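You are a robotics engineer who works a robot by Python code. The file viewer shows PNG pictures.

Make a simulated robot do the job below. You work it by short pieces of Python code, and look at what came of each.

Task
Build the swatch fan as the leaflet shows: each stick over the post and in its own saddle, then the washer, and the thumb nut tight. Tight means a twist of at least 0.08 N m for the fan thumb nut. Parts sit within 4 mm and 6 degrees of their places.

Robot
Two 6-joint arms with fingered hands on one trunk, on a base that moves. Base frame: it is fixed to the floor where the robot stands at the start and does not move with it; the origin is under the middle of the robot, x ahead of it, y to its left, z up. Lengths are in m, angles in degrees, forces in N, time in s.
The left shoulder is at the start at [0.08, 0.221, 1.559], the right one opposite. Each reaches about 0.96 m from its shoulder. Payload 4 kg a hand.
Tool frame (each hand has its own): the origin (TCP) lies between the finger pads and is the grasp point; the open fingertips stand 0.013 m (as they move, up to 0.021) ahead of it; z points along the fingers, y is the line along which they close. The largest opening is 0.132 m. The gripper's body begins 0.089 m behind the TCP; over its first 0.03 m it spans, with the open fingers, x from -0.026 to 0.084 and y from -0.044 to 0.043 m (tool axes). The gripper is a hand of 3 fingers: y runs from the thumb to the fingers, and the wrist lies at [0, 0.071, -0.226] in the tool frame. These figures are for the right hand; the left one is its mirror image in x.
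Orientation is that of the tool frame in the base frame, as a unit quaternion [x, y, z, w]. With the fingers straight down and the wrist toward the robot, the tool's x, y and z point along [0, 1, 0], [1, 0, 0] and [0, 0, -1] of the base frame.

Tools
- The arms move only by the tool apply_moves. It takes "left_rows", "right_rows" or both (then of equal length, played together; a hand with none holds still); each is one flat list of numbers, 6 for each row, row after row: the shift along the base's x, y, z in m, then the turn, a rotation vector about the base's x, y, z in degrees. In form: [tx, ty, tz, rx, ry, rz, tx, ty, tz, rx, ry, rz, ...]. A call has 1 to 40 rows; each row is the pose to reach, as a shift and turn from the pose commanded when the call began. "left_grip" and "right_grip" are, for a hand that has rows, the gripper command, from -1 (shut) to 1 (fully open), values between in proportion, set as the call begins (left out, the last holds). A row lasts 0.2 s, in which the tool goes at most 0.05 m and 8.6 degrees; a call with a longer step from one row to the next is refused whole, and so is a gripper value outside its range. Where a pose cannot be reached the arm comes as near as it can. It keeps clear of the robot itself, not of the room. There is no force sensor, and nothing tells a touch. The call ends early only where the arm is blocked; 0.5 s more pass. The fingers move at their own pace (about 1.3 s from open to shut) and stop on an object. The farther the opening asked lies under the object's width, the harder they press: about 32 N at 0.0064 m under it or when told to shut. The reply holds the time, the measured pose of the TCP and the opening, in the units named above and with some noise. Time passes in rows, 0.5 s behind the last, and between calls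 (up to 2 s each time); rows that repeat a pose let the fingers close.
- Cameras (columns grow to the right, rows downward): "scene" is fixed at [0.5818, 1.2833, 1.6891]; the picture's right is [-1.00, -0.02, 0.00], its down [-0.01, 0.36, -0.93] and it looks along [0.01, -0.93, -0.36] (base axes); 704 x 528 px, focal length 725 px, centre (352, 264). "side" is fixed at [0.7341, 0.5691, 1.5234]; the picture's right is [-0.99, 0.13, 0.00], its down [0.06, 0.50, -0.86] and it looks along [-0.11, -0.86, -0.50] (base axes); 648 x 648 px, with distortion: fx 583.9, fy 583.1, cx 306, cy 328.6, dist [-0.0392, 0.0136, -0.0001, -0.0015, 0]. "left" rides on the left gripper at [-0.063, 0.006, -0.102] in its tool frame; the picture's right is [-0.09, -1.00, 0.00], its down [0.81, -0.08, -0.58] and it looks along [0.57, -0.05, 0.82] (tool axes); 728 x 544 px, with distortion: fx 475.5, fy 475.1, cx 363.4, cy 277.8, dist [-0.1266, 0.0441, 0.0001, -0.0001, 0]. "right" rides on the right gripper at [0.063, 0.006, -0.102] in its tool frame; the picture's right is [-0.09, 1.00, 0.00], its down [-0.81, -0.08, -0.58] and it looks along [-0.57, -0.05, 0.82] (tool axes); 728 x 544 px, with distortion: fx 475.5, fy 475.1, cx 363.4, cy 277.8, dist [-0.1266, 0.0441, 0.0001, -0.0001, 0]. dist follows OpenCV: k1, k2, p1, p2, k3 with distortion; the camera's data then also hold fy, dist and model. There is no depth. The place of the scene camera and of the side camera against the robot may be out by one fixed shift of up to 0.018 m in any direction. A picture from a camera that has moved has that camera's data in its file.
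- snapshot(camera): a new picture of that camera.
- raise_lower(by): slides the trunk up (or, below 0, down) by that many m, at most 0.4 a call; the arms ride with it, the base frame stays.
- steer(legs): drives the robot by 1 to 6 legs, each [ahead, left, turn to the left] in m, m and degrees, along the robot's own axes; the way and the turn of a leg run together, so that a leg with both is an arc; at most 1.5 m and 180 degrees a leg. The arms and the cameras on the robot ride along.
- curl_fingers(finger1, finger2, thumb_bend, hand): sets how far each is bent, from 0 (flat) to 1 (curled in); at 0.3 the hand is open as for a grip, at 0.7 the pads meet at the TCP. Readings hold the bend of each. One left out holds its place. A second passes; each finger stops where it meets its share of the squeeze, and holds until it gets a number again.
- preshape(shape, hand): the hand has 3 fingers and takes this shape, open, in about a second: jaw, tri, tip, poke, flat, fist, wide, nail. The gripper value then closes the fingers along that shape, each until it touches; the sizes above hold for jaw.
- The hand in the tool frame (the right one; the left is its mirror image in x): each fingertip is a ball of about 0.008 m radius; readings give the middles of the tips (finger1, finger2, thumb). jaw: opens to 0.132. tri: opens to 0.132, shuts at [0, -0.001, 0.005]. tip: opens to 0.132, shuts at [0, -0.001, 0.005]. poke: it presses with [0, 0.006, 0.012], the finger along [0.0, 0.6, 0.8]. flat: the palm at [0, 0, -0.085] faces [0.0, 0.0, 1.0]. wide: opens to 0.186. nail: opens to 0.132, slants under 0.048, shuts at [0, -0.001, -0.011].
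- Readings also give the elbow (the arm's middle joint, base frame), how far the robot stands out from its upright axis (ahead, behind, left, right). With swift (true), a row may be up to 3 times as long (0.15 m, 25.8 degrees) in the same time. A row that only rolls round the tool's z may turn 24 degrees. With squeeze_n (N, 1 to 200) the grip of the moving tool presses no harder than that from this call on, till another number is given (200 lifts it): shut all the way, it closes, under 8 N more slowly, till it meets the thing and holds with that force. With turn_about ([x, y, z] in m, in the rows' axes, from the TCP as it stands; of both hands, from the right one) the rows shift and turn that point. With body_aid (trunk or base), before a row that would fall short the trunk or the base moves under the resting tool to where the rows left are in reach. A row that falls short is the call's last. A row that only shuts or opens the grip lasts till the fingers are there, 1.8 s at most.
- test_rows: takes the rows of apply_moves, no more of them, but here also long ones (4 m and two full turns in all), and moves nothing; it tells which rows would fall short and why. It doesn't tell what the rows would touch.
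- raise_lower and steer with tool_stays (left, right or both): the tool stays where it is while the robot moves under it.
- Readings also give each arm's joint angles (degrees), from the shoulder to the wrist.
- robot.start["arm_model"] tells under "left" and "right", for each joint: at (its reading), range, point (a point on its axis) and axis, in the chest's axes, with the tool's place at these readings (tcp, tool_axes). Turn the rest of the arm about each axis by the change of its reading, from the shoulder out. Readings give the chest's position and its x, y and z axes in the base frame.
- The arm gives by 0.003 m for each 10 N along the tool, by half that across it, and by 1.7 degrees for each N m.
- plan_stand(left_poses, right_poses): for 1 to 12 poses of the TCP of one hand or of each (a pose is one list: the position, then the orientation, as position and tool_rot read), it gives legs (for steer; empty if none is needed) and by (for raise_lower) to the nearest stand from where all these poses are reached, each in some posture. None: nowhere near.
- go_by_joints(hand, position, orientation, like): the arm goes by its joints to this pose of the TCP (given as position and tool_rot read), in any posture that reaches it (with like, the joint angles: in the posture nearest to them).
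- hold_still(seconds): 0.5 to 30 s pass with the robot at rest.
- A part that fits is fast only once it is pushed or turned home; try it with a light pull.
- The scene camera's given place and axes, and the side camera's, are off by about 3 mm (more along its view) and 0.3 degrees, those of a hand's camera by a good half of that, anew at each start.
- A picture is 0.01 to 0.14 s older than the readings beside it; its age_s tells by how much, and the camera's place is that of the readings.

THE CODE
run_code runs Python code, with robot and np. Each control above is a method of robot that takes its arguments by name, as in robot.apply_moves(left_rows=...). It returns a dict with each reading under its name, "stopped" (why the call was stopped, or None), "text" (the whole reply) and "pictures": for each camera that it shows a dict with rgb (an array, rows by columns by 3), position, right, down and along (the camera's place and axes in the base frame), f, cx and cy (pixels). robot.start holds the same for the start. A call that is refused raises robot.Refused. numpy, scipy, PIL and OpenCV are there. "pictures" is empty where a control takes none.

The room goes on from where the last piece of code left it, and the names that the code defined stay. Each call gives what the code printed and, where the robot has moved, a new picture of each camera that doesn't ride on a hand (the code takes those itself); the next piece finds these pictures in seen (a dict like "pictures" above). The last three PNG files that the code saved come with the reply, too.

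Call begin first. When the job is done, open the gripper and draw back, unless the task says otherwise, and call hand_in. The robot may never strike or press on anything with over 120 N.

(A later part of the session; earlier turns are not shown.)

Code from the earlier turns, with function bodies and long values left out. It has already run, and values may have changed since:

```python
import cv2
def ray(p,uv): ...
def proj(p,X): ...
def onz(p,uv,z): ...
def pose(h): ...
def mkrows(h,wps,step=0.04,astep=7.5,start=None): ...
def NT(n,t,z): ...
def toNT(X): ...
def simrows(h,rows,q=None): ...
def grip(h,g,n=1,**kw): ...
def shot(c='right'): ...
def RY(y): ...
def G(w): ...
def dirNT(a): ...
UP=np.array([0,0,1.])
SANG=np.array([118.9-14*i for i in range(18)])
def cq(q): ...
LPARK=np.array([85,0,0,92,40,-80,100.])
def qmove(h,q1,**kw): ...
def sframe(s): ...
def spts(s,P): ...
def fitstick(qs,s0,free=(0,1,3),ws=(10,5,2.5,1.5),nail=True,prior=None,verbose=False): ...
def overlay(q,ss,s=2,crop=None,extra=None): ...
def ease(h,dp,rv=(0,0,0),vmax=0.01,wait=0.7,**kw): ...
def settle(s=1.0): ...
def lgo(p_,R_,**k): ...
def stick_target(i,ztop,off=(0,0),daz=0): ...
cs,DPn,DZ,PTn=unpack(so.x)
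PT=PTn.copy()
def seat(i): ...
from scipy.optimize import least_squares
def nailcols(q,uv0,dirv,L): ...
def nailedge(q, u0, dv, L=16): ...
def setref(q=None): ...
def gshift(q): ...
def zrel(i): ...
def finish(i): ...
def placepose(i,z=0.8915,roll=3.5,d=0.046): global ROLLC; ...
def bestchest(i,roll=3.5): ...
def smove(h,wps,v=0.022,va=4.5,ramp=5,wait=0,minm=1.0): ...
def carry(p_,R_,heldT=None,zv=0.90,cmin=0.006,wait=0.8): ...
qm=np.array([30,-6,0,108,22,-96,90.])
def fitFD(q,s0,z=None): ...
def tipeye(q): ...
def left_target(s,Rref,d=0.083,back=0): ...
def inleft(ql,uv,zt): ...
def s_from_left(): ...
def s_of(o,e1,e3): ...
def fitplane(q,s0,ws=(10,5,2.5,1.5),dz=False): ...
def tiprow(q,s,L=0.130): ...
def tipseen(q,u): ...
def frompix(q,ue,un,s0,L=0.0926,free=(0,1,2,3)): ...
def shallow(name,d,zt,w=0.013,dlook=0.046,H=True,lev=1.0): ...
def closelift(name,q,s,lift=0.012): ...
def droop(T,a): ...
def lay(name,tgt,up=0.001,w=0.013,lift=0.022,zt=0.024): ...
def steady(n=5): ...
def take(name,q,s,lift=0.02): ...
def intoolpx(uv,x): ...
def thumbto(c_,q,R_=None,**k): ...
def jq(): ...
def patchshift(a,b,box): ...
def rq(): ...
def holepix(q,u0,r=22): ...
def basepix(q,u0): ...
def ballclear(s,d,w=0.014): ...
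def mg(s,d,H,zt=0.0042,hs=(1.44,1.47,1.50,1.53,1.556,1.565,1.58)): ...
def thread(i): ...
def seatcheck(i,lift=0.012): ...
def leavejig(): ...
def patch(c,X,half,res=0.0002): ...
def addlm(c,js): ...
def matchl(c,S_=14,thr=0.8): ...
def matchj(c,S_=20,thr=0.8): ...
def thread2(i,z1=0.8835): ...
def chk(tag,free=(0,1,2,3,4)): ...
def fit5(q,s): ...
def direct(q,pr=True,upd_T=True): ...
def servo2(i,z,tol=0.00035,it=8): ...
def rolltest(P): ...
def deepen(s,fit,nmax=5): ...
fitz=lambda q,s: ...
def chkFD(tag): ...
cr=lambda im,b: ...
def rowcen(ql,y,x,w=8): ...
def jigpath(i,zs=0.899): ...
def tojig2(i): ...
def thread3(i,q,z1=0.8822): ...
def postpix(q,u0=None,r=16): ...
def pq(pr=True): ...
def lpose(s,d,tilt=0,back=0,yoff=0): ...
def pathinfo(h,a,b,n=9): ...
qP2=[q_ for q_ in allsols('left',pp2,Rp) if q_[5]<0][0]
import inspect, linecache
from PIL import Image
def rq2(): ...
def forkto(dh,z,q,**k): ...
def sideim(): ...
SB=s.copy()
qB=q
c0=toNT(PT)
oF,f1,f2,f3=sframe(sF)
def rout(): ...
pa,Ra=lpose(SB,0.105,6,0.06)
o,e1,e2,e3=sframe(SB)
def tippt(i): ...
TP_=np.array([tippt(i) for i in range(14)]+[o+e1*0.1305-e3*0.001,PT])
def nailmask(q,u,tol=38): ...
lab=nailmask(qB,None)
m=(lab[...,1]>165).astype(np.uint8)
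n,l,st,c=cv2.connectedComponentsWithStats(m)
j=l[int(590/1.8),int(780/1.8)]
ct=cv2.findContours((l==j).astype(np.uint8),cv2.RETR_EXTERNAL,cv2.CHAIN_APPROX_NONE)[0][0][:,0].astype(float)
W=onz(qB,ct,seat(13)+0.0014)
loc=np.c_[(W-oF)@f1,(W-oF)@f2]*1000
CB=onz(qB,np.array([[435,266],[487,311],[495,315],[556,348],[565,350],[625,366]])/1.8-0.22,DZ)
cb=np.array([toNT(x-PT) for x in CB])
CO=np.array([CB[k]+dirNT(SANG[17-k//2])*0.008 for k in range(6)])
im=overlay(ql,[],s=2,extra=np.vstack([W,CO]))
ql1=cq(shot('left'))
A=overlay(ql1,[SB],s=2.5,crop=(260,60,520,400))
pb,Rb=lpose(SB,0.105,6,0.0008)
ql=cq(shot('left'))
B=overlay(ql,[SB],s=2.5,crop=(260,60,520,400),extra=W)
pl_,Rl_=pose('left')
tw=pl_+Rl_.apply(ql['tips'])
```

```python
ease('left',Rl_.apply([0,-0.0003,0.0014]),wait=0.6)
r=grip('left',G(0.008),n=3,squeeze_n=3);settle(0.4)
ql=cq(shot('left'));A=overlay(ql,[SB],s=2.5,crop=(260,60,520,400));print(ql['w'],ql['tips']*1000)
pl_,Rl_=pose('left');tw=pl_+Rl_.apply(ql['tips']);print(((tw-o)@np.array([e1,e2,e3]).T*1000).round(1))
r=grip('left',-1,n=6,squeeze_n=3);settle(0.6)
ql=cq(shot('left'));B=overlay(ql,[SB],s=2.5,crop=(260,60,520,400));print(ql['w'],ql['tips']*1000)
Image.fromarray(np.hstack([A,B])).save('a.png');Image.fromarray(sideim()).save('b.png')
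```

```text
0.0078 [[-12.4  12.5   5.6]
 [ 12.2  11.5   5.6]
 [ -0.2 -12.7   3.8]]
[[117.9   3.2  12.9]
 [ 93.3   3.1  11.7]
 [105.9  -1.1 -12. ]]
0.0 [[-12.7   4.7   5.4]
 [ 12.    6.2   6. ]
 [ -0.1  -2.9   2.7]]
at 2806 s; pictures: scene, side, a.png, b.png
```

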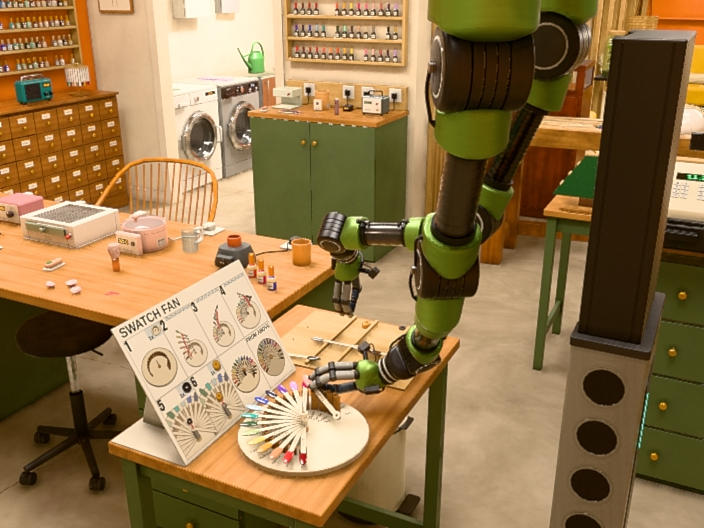

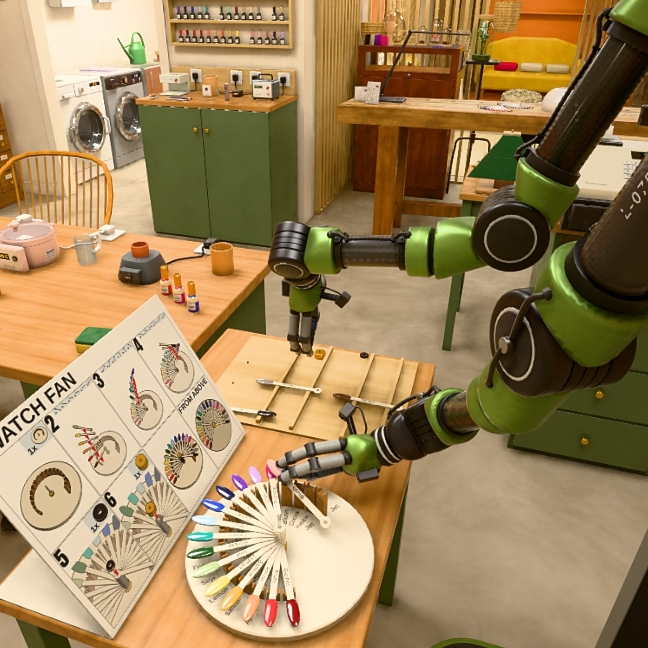

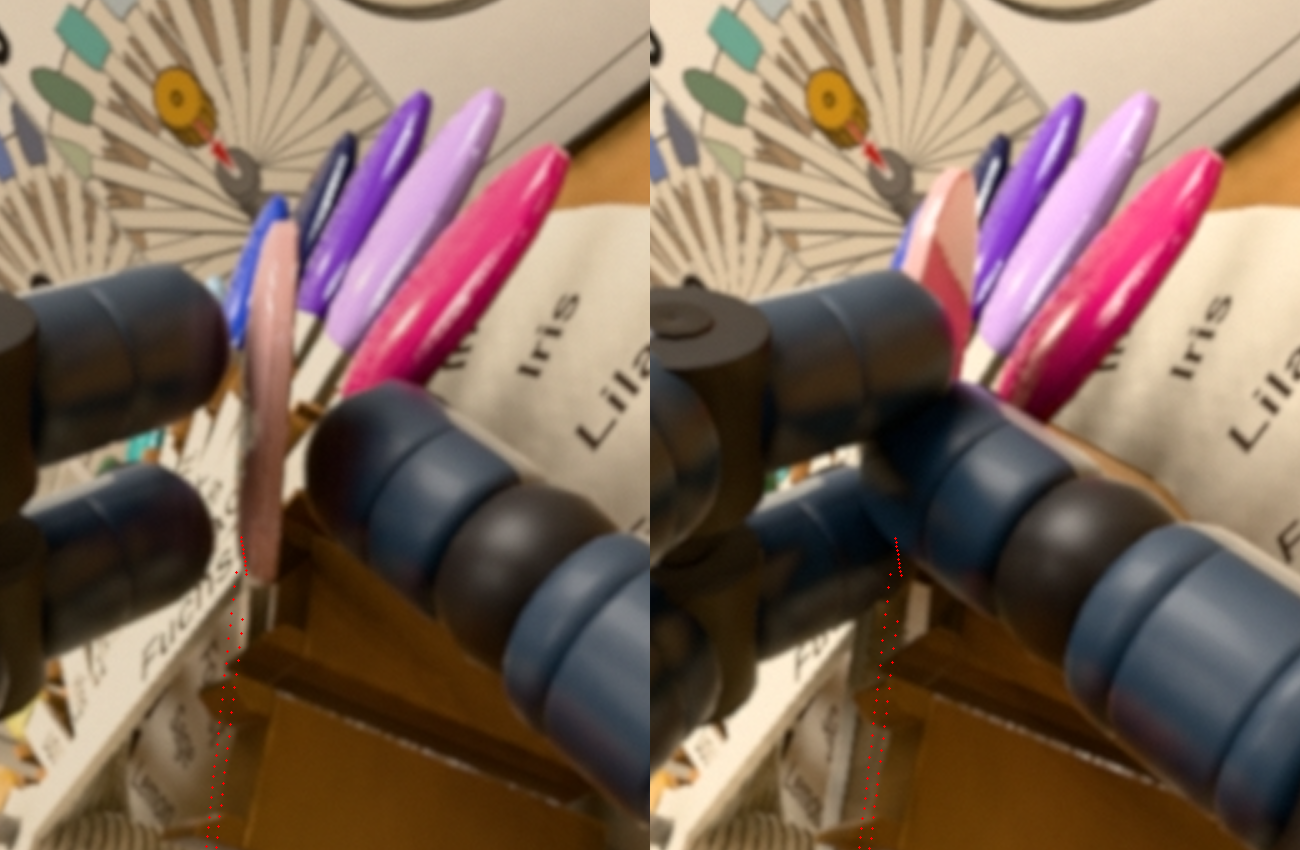

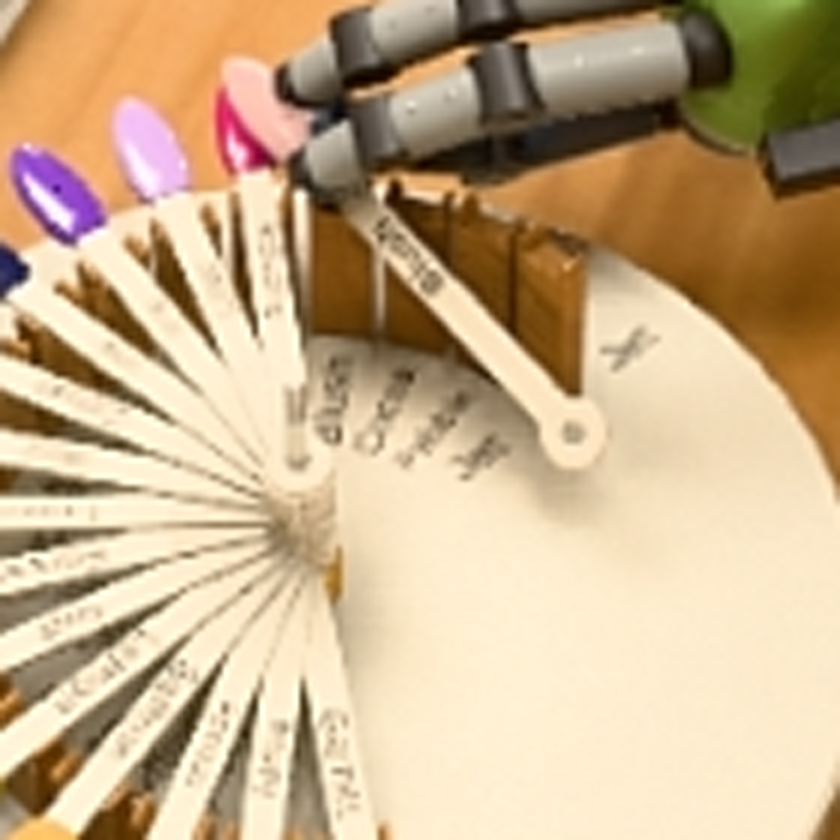

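```python
settle(1.0)
ql=cq(shot('left'));print(ql['w'],ql['tips']*1000)
Image.fromarray(overlay(ql,[],s=2)).save('a.png')
qs=shot('side');qc=shot('scene')
Image.fromarray(np.hstack([cv2.resize(qs['rgb'][450:550,250:350],None,fx=8,fy=8,interpolation=cv2.INTER_CUBIC),cv2.resize(qc['rgb'][360:440,285:365],None,fx=10,fy=10,interpolation=cv2.INTER_CUBIC)])).save('b.png')
```

```text
0.0 [[-12.7   4.7   5.4]
 [ 12.    6.2   6. ]
 [ -0.1  -2.9   2.7]]
at 2808 s; pictures: scene, side, a.png, b.png
```

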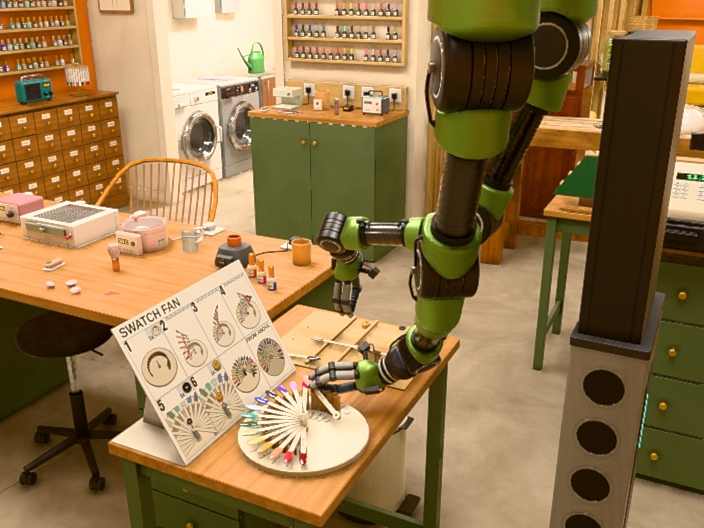

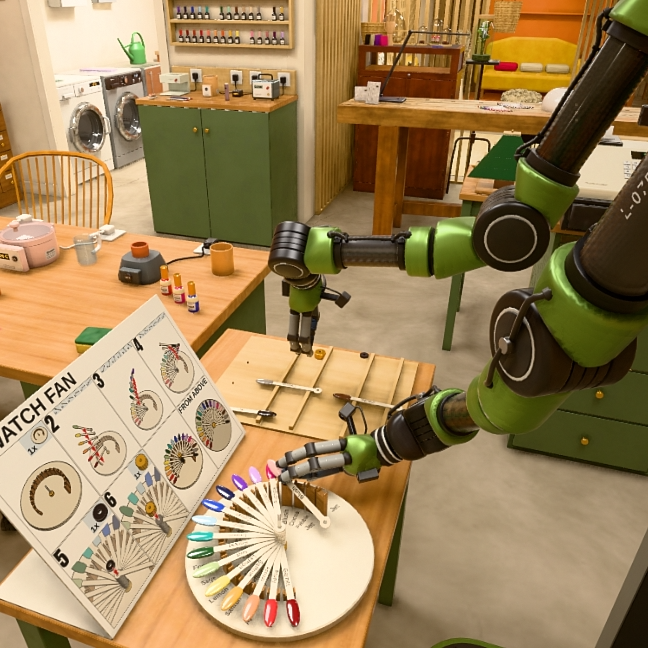

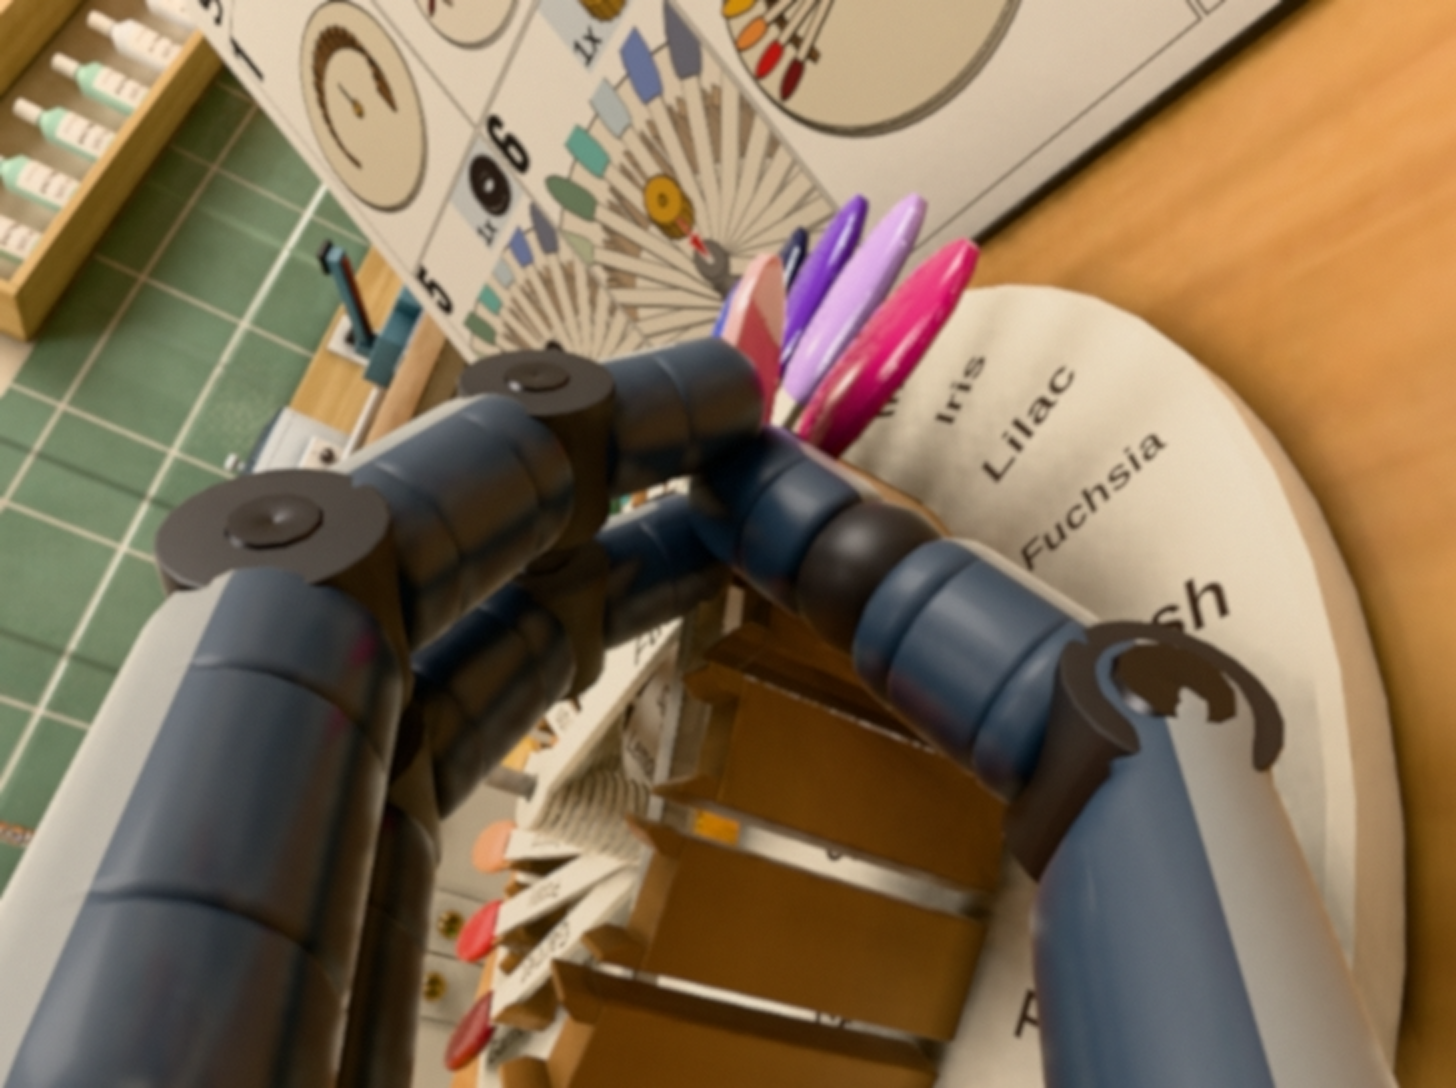

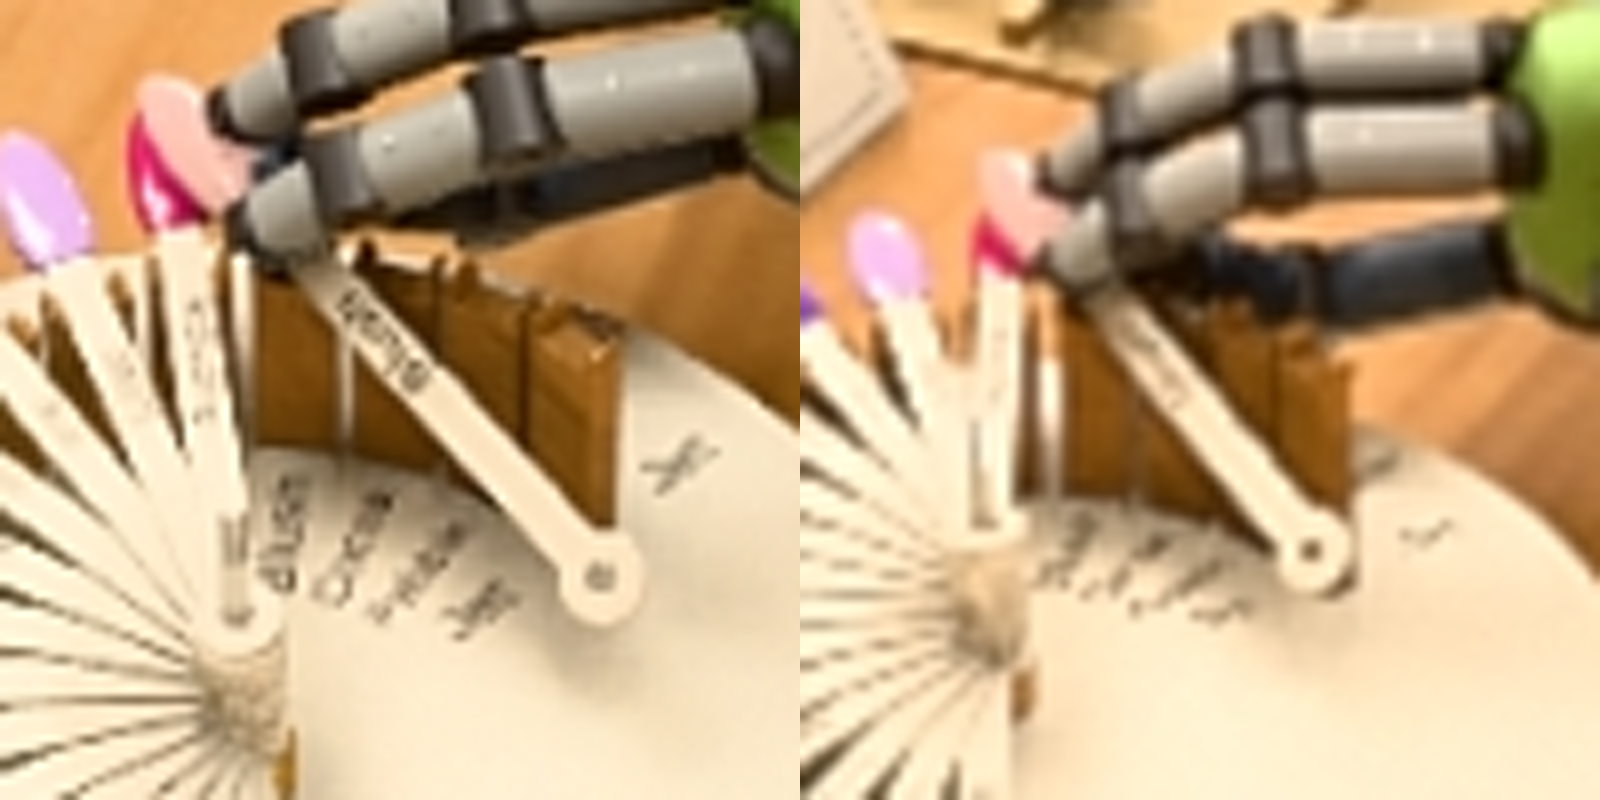

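```python
def relcam(q,u,P):
    c=dict(q);d=ray(q,np.array([u],float))[0];d=d/np.linalg.norm(d);v=P-q['position'];c['position']=q['position']+(v-d*(v@d));return c
qs2=relcam(qs,(250+233/8-0.44,450+514/8-0.44),PT);qc2=relcam(qc,(285+185/10-0.45,360+447/10-0.45),PT);print(qs2['position']-qs['position'],qc2['position']-qc['position'])
obs=[(qs2,0,(250+599/8-0.44,450+578/8-0.44)),(qc2,0,(285+51-0.45,360+55.1-0.45)),(qs2,0.1305,(250+146/8-0.44,450+76/8-0.44)),(qc2,0.1305,(285+19.8-0.45,360+15-0.45)),(ql,0.1305,(768/2-0.25,255/2-0.25))]
def f(x):
    s=np.r_[x[:3]/1000,x[3:5],0];return np.concatenate([(proj(q_,spts(s,np.array([[d,0]])))[0]-u)*(0.3 if q_ is ql else 1) for q_,d,u in obs])
so=least_squares(f,[570,270,835,-30,20]);s=np.r_[so.x[:3]/1000,so.x[3:5],0];print(s,f(so.x).round(1))
o,e1,e2,e3=sframe(s);pl_,Rl_=pose('left');tw=pl_+Rl_.apply(ql['tips']);print(((tw-o)@np.array([e1,e2,e3]).T*1000).round(1))
for d in(0.068,0.075,0.08,0.085,0.0926,0.1,0.11,0.13):
    P_=toNT(o+e1*d-e3*0.0024);print(d,P_.round(4),'r %.1f az %.1f'%(np.hypot(*(P_[:2]-c0[:2]))*1000,np.degrees(np.arctan2(P_[1]-c0[1],P_[0]-c0[0]))))
print(Rl_.inv().apply(e1),Rl_.inv().apply(o+e1*0.1-pl_))
Image.fromarray(overlay(ql,[s],s=2)).save('a.png')
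```

```text
[-0.0016  0.0067 -0.0059] [-0.0041  0.0019 -0.0037]
[  0.5717   0.2698   0.8504 -29.922   13.1357   0.    ] [-0.8 -1.7  0.   1.6  1.1  0.5  0.5  3.3 -0.9 -1.1]
[[110.5  -6.1   7. ]
 [ 88.7   4.6   1.9]
 [ 99.3  -5.6  -2.9]]
0.068 [0.6296 0.2365 0.8635] r 73.2 az -86.9
0.075 [0.6355 0.2331 0.8651] r 77.1 az -82.6
0.08 [0.6397 0.2307 0.8663] r 80.2 az -79.9
0.085 [0.6439 0.2283 0.8674] r 83.4 az -77.3
0.0926 [0.6503 0.2246 0.8691] r 88.6 az -73.8
0.1 [0.6566 0.221  0.8708] r 93.9 az -70.7
0.11 [0.665  0.2161 0.8731] r 101.5 az -67.1
0.13 [0.6819 0.2064 0.8776] r 117.6 az -61.4
[-0.8824 -0.1464  0.4471] [0.0007 0.0014 0.0074]
at 2808 s; pictures: a.png
```

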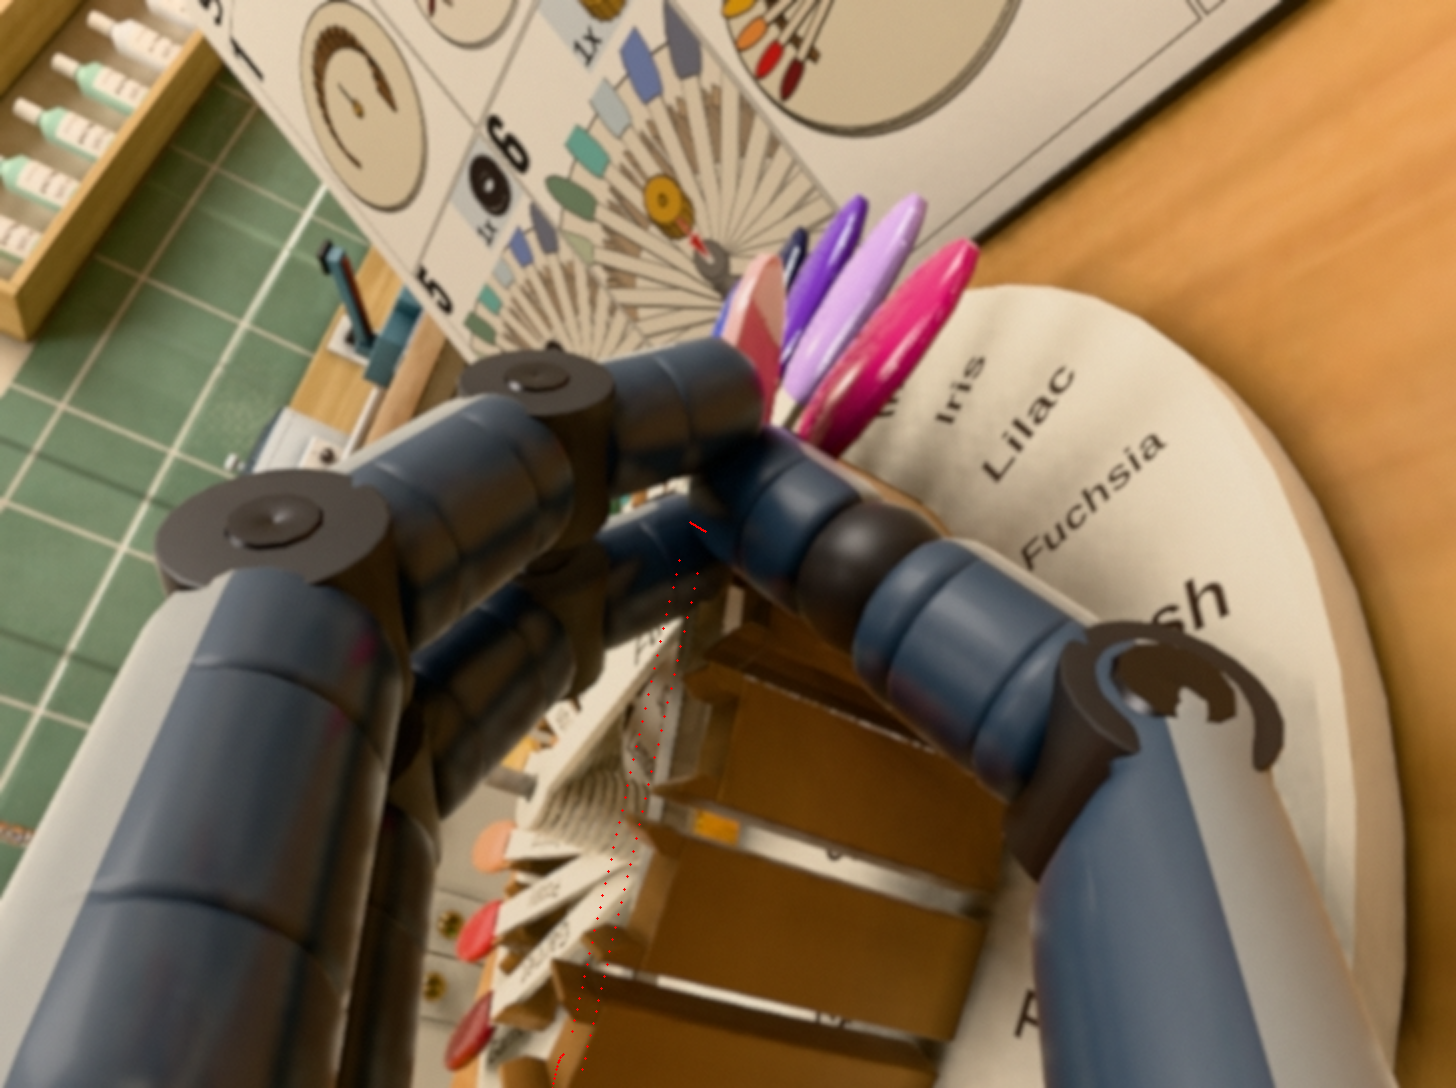

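```python
qlA=ql
ease('left',UP*0.008,vmax=0.003,wait=1.0)
ql=cq(shot('left'));print(ql['w'],ql['tips']*1000)
Image.fromarray(overlay(ql,[],s=1.6)).save('a.png')
qs=shot('side');qc=shot('scene')
Image.fromarray(np.hstack([cv2.resize(qs['rgb'][450:550,250:350],None,fx=8,fy=8,interpolation=cv2.INTER_CUBIC),cv2.resize(qc['rgb'][360:440,285:365],None,fx=10,fy=10,interpolation=cv2.INTER_CUBIC)])).save('b.png')
```

```text
0.0 [[-11.9   4.2   4.2]
 [ 12.3   1.9   3.5]
 [ -0.1  -2.9   2.7]]
at 2812 s; pictures: scene, side, a.png, b.png
```

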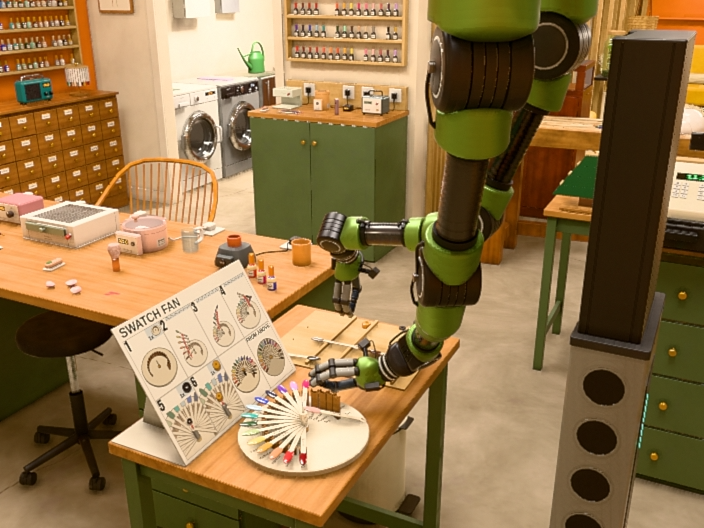

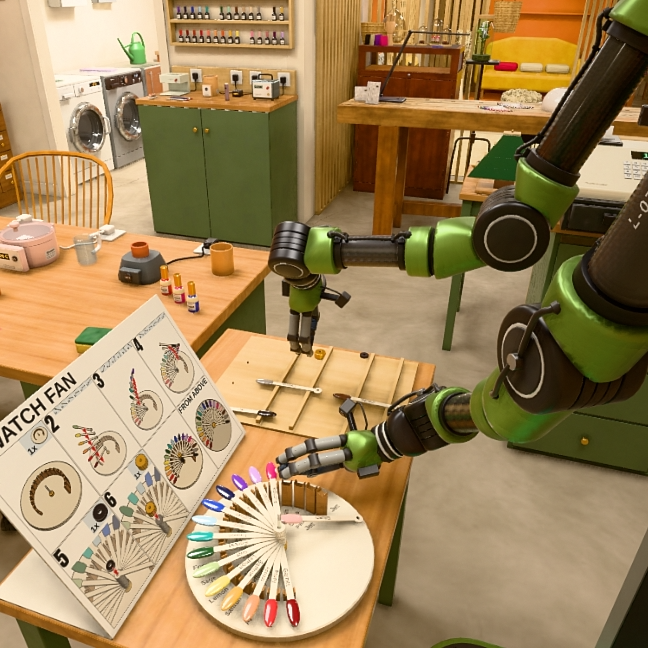

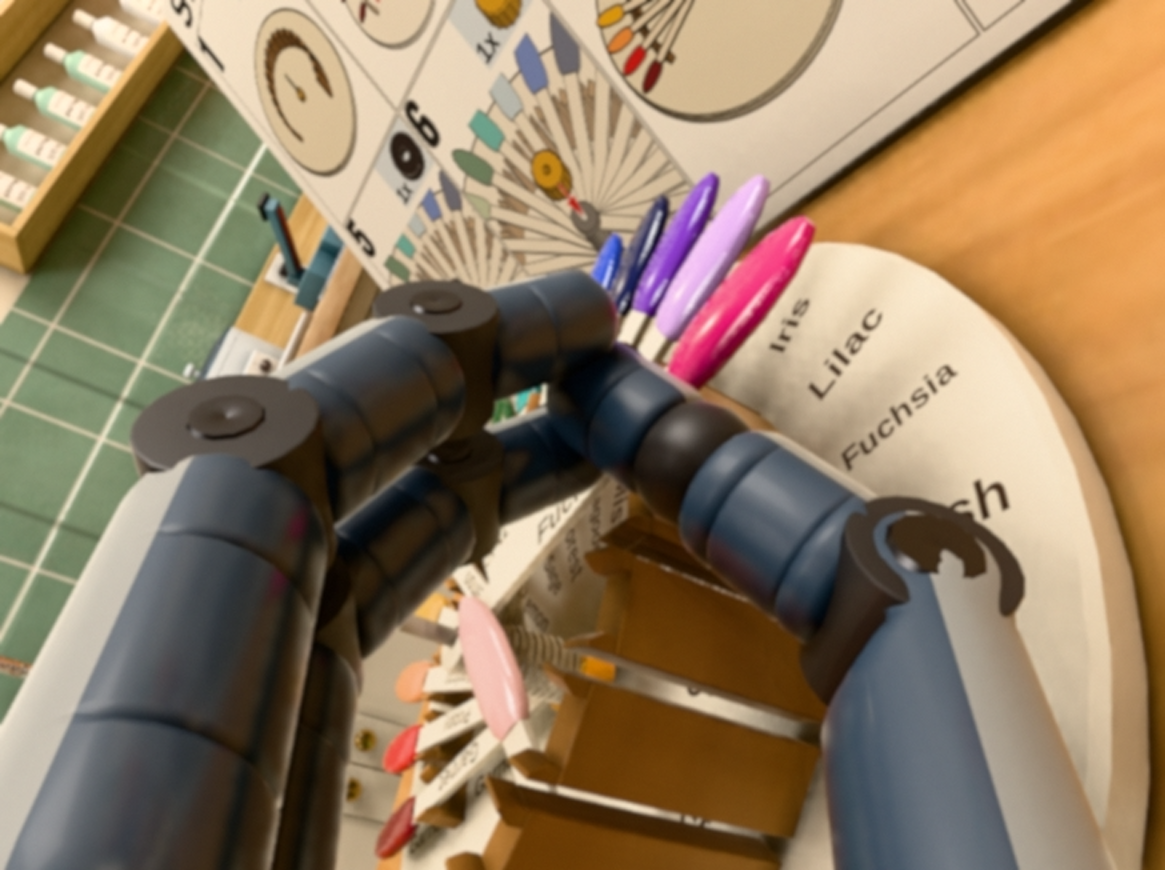

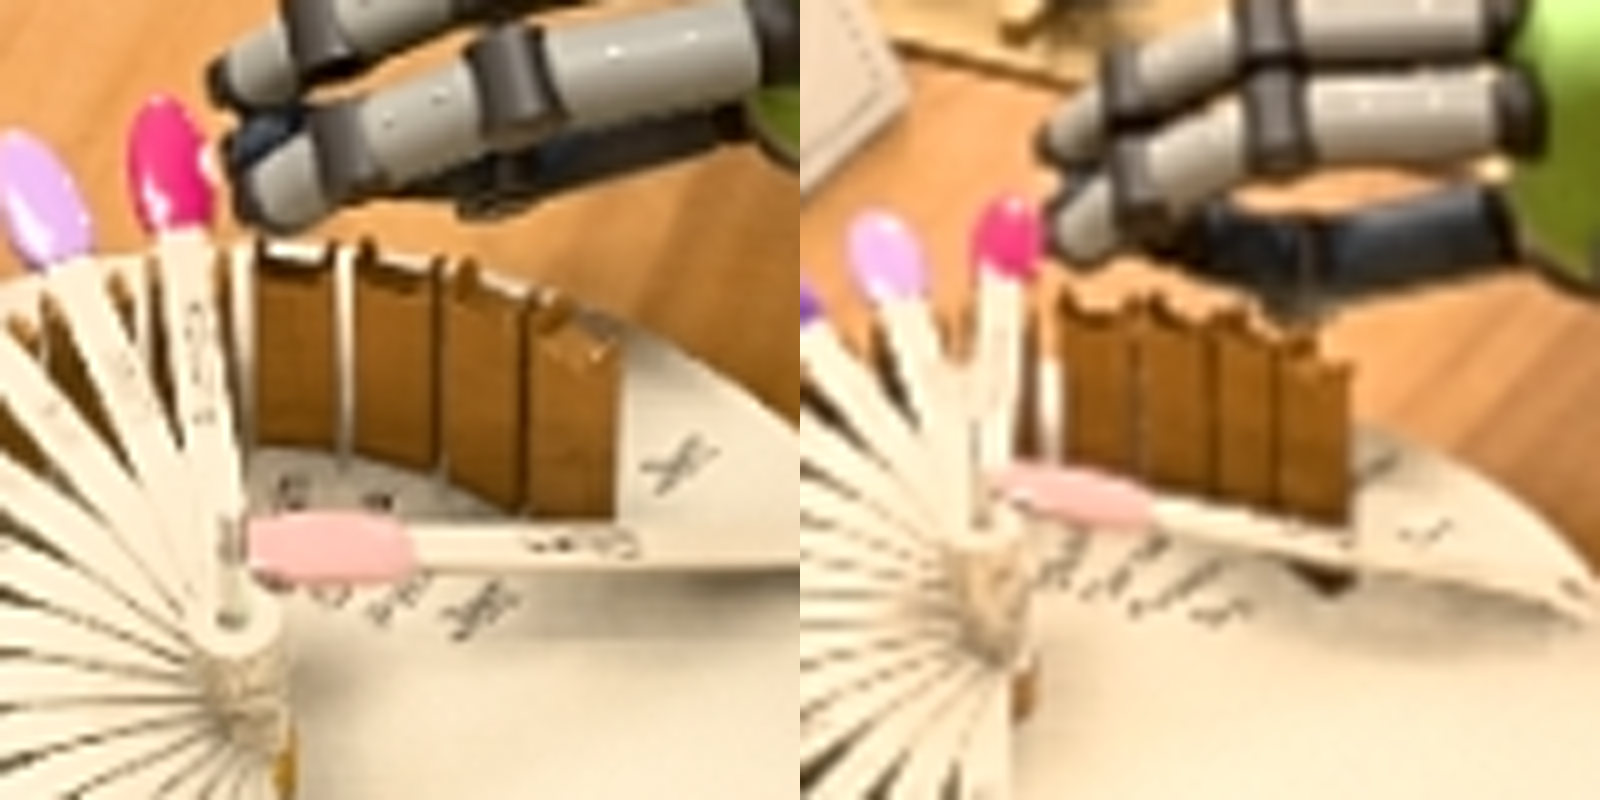

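```python
p0,R0=pose('left')
smove('left',[(p0-R0.apply([0,0,0.01])+UP*0.02,R0),(p0-R0.apply([0,0,0.045])+UP*0.045,R0)],wait=0)
grip('left',G(0.013),n=3,squeeze_n=20)
qmove('left',qP2);qmove('left',qm);qmove('left',LPARK);settle(0.3)
def rin(pe,Re):
    p0,R0=pose('right');best=None
    for n1 in(0.645,0.655,0.665):
      for z1 in(0.906,0.912):
        wps=[(NT(0.71,0.12,z1),RY(90)),(NT(n1+0.015,0.27,z1),RY(90)),(NT(n1+0.01,0.275,z1),RY(45)),(pe,Re)]
        m=simrows('right',mkrows('right',wps,0.02,4,start=(p0,R0)))[0]
        if best is None or m>best[0]: best=(m,wps)
    print('margin',best[0]);assert best[0]>1
    smove('right',best[1],v=0.03,va=6,minm=0.5,wait=0.8)
rin(NT(0.585,0.275,0.906),RY(-62))
grip('right',G(0.04),n=4,squeeze_n=20);settle(0.4)
q=rq();s0=np.array([0.52,0.245,0.8235,27,18,0.])
Image.fromarray(overlay(q,[s0,stick_target(13,seat(13)+0.0024)],s=1.8,extra=[PT])).save('a.png')
```

```text
margin 5.406933126676037
at 2842 s; pictures: scene, side, a.png
```

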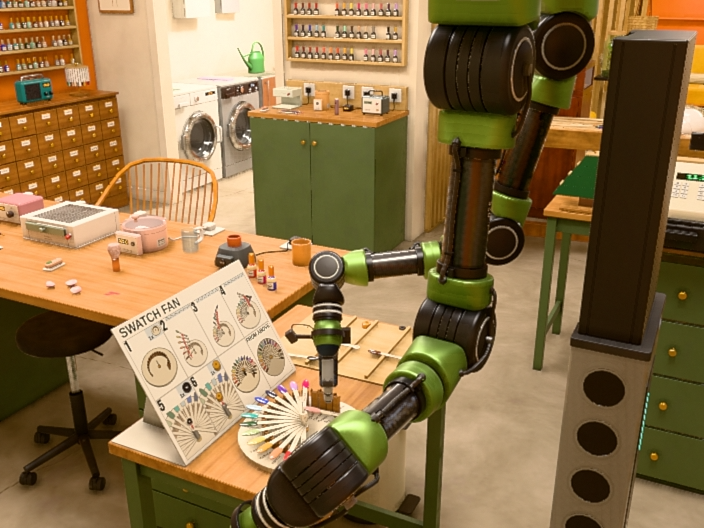

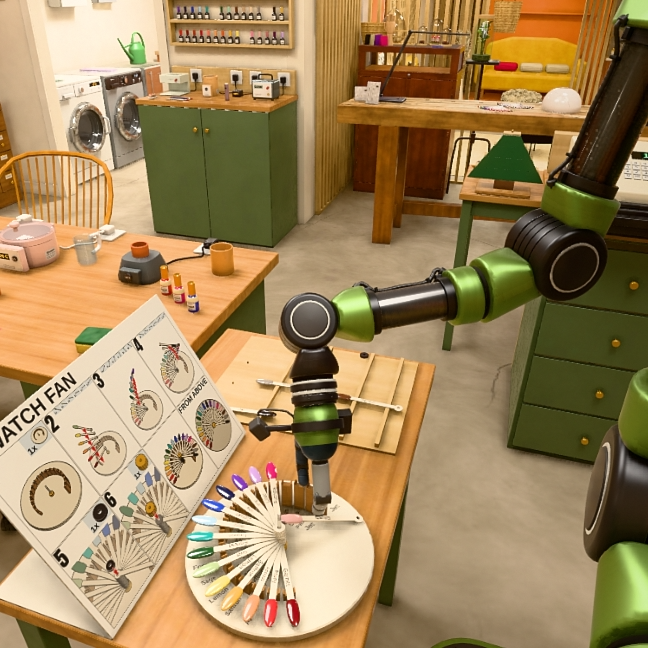

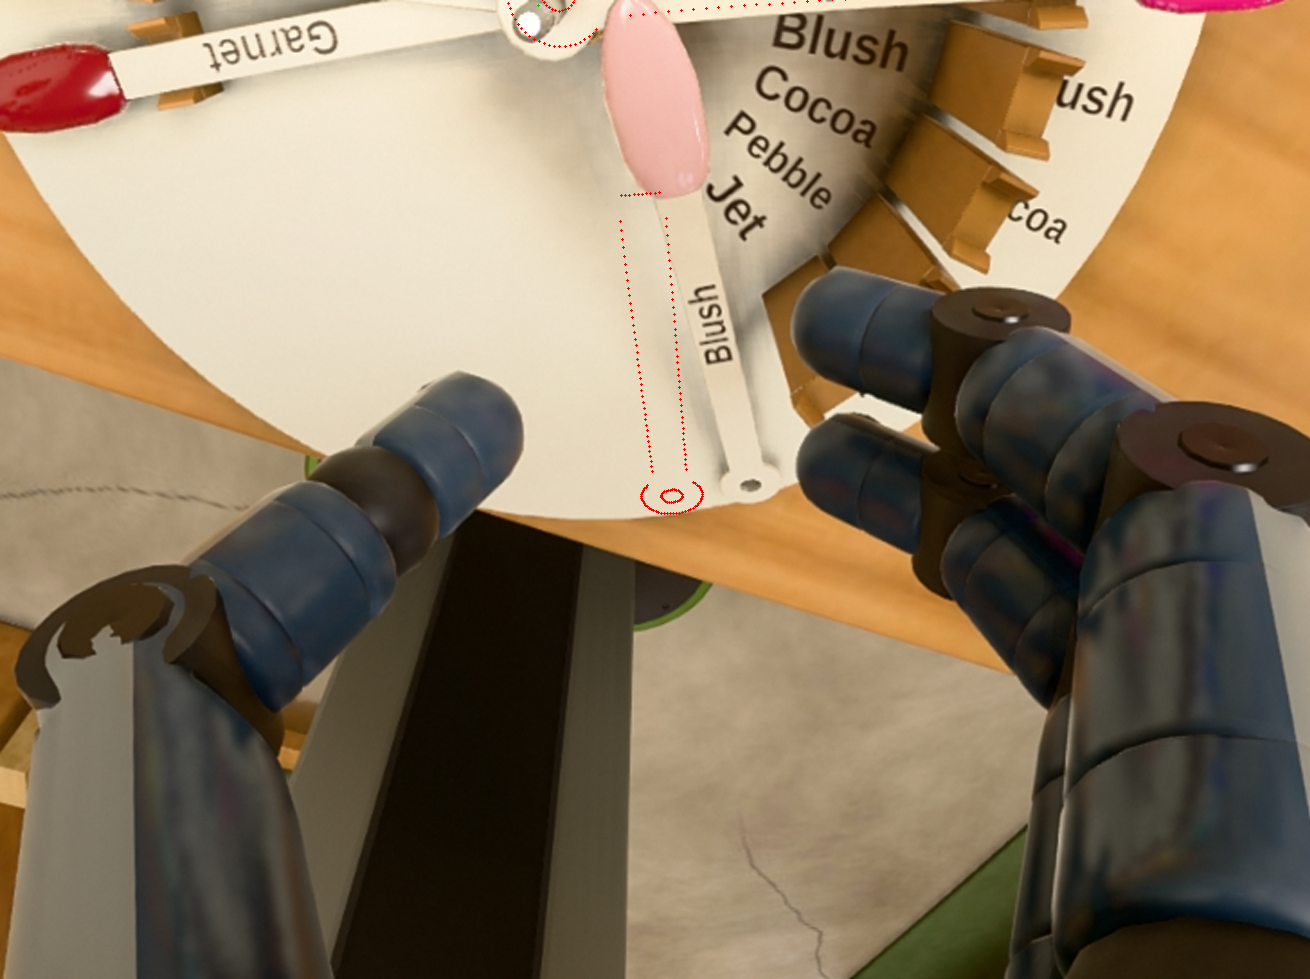

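```python
dp=onz(q,np.array([[530/1.8-0.22,21/1.8-0.22]]),PT[2])[0]-PT;print(toNT(dp))
qq=dict(q);qq['position']=q['position']-dp;qq['tp']=q['tp']-dp
s=frompix(qq,(750/1.8-0.22,486/1.8-0.22),(680/1.8-0.22,198/1.8-0.22),np.array([0.53,0.235,0.8233,33,17,0.]),free=(0,1,3,4));print(s)
s,i=fitstick(qq,s,free=(0,1,3,4),ws=(3,1.5));print(s,i);SB=s.copy();o,e1,e2,e3=sframe(s)
for d in(-0.009,0,0.024,0.036,0.048,0.12,0.125,0.1305):
    P_=toNT(o+e1*d-e3*0.0024);print(d,P_.round(4),'r %.1f az %.1f'%(np.hypot(*(P_[:2]-c0[:2]))*1000,np.degrees(np.arctan2(P_[1]-c0[1],P_[0]-c0[0]))))
for az_ in(-125,-113):
  for r_ in(0.078,0.088):
    P_=NT(c0[0],c0[1],0.84)+dirNT(az_)*r_;print(az_,r_,((P_-o)@np.array([e1,e2,e3]).T*1000).round(1))
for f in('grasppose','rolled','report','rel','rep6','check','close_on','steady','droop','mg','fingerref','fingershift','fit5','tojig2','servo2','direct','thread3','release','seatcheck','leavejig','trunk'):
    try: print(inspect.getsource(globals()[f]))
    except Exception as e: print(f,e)
Image.fromarray(overlay(qq,[s],s=1.8,extra=[PT,o+e1*0.1305])).save('a.png')
```

```text
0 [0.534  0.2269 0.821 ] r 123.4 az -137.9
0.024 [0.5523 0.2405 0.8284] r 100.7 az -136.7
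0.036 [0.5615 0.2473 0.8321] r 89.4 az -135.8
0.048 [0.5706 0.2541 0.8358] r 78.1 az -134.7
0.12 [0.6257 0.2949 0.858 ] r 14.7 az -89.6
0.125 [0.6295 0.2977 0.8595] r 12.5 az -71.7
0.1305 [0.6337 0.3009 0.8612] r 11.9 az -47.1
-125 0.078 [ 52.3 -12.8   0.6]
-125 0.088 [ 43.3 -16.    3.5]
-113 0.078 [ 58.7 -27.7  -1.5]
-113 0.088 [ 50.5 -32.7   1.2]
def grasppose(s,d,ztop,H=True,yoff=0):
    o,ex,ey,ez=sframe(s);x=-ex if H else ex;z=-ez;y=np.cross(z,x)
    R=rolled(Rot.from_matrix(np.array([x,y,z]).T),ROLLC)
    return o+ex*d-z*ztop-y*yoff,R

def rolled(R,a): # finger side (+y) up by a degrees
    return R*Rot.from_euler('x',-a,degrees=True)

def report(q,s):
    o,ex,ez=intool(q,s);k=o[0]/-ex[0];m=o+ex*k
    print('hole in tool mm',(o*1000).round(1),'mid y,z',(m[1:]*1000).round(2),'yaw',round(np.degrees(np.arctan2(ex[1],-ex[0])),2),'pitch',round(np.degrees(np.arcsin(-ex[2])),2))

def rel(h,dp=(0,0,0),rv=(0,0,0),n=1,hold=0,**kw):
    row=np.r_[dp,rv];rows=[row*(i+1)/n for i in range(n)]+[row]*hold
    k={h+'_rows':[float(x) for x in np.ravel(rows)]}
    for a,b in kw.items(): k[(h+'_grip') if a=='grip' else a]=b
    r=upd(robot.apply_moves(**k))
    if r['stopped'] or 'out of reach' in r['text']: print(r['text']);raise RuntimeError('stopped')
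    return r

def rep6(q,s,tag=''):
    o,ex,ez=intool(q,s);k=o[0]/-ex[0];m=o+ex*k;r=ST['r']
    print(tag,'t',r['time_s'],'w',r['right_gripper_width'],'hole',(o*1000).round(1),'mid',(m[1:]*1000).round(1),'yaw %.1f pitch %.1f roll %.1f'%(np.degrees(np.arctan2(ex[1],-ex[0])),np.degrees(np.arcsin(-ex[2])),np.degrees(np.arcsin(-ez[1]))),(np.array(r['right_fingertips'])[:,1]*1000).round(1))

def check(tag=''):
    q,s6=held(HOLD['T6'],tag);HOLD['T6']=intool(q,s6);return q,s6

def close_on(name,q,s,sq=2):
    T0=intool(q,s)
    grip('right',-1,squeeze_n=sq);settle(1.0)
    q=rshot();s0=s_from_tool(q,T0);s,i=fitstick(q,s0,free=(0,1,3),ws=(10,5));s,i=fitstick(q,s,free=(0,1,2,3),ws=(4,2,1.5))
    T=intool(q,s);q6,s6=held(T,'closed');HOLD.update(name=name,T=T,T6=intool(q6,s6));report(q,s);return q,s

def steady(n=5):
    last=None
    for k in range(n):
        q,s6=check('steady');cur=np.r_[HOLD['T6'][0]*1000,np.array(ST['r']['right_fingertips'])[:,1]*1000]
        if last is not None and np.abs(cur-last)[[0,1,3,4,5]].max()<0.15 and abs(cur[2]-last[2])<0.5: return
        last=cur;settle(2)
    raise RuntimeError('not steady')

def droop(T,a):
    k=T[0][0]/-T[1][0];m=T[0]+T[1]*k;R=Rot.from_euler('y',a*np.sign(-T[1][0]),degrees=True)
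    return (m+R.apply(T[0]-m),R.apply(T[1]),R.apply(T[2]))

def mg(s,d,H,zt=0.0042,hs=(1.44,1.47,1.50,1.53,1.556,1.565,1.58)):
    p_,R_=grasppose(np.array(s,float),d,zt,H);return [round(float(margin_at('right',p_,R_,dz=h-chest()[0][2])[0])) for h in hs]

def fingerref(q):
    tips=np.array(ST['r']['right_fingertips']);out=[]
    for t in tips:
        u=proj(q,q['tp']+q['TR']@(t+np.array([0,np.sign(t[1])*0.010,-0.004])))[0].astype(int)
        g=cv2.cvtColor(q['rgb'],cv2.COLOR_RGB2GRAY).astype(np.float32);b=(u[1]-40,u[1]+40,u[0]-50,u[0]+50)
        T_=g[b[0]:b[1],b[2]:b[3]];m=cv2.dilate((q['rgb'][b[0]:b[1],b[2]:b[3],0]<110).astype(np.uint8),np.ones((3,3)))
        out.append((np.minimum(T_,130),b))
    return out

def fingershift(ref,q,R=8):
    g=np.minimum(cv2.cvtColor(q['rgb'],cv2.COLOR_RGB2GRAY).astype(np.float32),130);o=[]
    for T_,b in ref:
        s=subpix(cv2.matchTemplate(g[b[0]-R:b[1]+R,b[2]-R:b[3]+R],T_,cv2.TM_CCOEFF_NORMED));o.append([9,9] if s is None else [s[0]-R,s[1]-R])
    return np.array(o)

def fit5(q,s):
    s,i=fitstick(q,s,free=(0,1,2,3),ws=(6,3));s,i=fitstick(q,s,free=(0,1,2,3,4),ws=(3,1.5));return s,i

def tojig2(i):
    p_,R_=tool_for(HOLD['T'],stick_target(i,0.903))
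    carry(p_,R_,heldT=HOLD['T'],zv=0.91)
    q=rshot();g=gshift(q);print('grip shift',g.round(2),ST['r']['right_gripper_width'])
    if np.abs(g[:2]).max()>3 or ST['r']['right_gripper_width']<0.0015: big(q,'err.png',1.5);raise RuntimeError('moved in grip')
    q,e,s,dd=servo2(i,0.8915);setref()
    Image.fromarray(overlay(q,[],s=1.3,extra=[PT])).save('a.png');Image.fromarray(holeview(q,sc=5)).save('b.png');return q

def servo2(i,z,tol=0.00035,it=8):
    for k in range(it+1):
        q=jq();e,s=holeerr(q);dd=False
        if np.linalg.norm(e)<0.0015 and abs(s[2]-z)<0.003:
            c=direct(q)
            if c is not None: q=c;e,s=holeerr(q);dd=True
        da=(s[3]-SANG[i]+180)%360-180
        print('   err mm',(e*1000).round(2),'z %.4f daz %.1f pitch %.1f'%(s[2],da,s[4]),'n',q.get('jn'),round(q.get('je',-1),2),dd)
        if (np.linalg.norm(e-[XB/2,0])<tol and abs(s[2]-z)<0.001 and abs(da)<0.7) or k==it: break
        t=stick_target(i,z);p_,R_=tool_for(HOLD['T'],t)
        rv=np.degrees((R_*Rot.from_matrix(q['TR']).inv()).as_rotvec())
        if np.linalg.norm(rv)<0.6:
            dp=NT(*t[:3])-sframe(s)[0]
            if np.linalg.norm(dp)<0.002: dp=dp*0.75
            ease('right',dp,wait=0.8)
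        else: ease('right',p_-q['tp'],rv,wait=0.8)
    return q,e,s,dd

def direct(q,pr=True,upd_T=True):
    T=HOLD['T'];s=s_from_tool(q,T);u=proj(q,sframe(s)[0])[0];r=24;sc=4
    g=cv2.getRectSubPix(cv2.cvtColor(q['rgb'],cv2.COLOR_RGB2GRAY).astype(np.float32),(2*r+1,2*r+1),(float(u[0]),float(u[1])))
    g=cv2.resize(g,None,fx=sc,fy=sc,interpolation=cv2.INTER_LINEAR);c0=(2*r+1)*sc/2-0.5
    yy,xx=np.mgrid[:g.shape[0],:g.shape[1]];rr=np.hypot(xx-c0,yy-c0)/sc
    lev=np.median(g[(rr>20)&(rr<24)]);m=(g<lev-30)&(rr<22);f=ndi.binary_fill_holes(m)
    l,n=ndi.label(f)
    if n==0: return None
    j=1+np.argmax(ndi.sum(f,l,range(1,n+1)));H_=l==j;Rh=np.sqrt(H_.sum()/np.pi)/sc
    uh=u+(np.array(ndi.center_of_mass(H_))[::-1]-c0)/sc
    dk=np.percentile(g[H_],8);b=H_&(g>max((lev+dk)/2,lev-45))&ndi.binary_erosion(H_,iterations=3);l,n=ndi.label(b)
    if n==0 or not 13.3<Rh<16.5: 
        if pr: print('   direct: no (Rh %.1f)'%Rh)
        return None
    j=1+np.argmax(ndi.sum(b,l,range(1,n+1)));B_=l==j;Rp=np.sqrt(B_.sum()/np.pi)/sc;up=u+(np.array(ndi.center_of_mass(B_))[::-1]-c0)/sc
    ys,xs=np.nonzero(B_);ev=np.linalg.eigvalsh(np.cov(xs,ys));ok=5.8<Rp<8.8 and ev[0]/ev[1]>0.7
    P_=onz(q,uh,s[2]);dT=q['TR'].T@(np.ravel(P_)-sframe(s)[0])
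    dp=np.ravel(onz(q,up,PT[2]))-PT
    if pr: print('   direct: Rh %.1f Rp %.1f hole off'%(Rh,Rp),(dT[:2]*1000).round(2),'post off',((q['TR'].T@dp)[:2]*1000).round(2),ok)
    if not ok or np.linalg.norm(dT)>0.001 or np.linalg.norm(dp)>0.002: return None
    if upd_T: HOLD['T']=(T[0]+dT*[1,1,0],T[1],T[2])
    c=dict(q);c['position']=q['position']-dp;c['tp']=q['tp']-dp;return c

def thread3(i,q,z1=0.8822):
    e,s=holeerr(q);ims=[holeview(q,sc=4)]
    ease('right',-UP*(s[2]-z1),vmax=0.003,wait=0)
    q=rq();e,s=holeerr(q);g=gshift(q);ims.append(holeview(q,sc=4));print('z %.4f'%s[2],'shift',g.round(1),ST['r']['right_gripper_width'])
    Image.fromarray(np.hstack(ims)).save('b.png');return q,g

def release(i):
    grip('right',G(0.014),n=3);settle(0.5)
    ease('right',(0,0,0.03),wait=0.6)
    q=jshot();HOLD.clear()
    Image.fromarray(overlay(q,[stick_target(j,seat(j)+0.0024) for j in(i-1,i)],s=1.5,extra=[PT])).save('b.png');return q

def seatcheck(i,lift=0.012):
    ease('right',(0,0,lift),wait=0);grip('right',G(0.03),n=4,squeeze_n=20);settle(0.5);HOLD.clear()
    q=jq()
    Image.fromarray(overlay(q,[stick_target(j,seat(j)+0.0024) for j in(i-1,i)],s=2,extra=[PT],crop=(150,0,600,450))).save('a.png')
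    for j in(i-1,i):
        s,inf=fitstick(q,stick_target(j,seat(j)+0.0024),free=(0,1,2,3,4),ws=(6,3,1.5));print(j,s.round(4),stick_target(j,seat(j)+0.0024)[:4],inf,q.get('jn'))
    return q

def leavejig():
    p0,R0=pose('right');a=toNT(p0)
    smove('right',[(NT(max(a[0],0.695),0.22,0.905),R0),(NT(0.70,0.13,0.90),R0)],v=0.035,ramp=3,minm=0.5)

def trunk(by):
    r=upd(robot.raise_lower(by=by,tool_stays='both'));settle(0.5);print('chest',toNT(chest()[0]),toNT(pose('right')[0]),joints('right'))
at 2842 s; pictures: a.png
```

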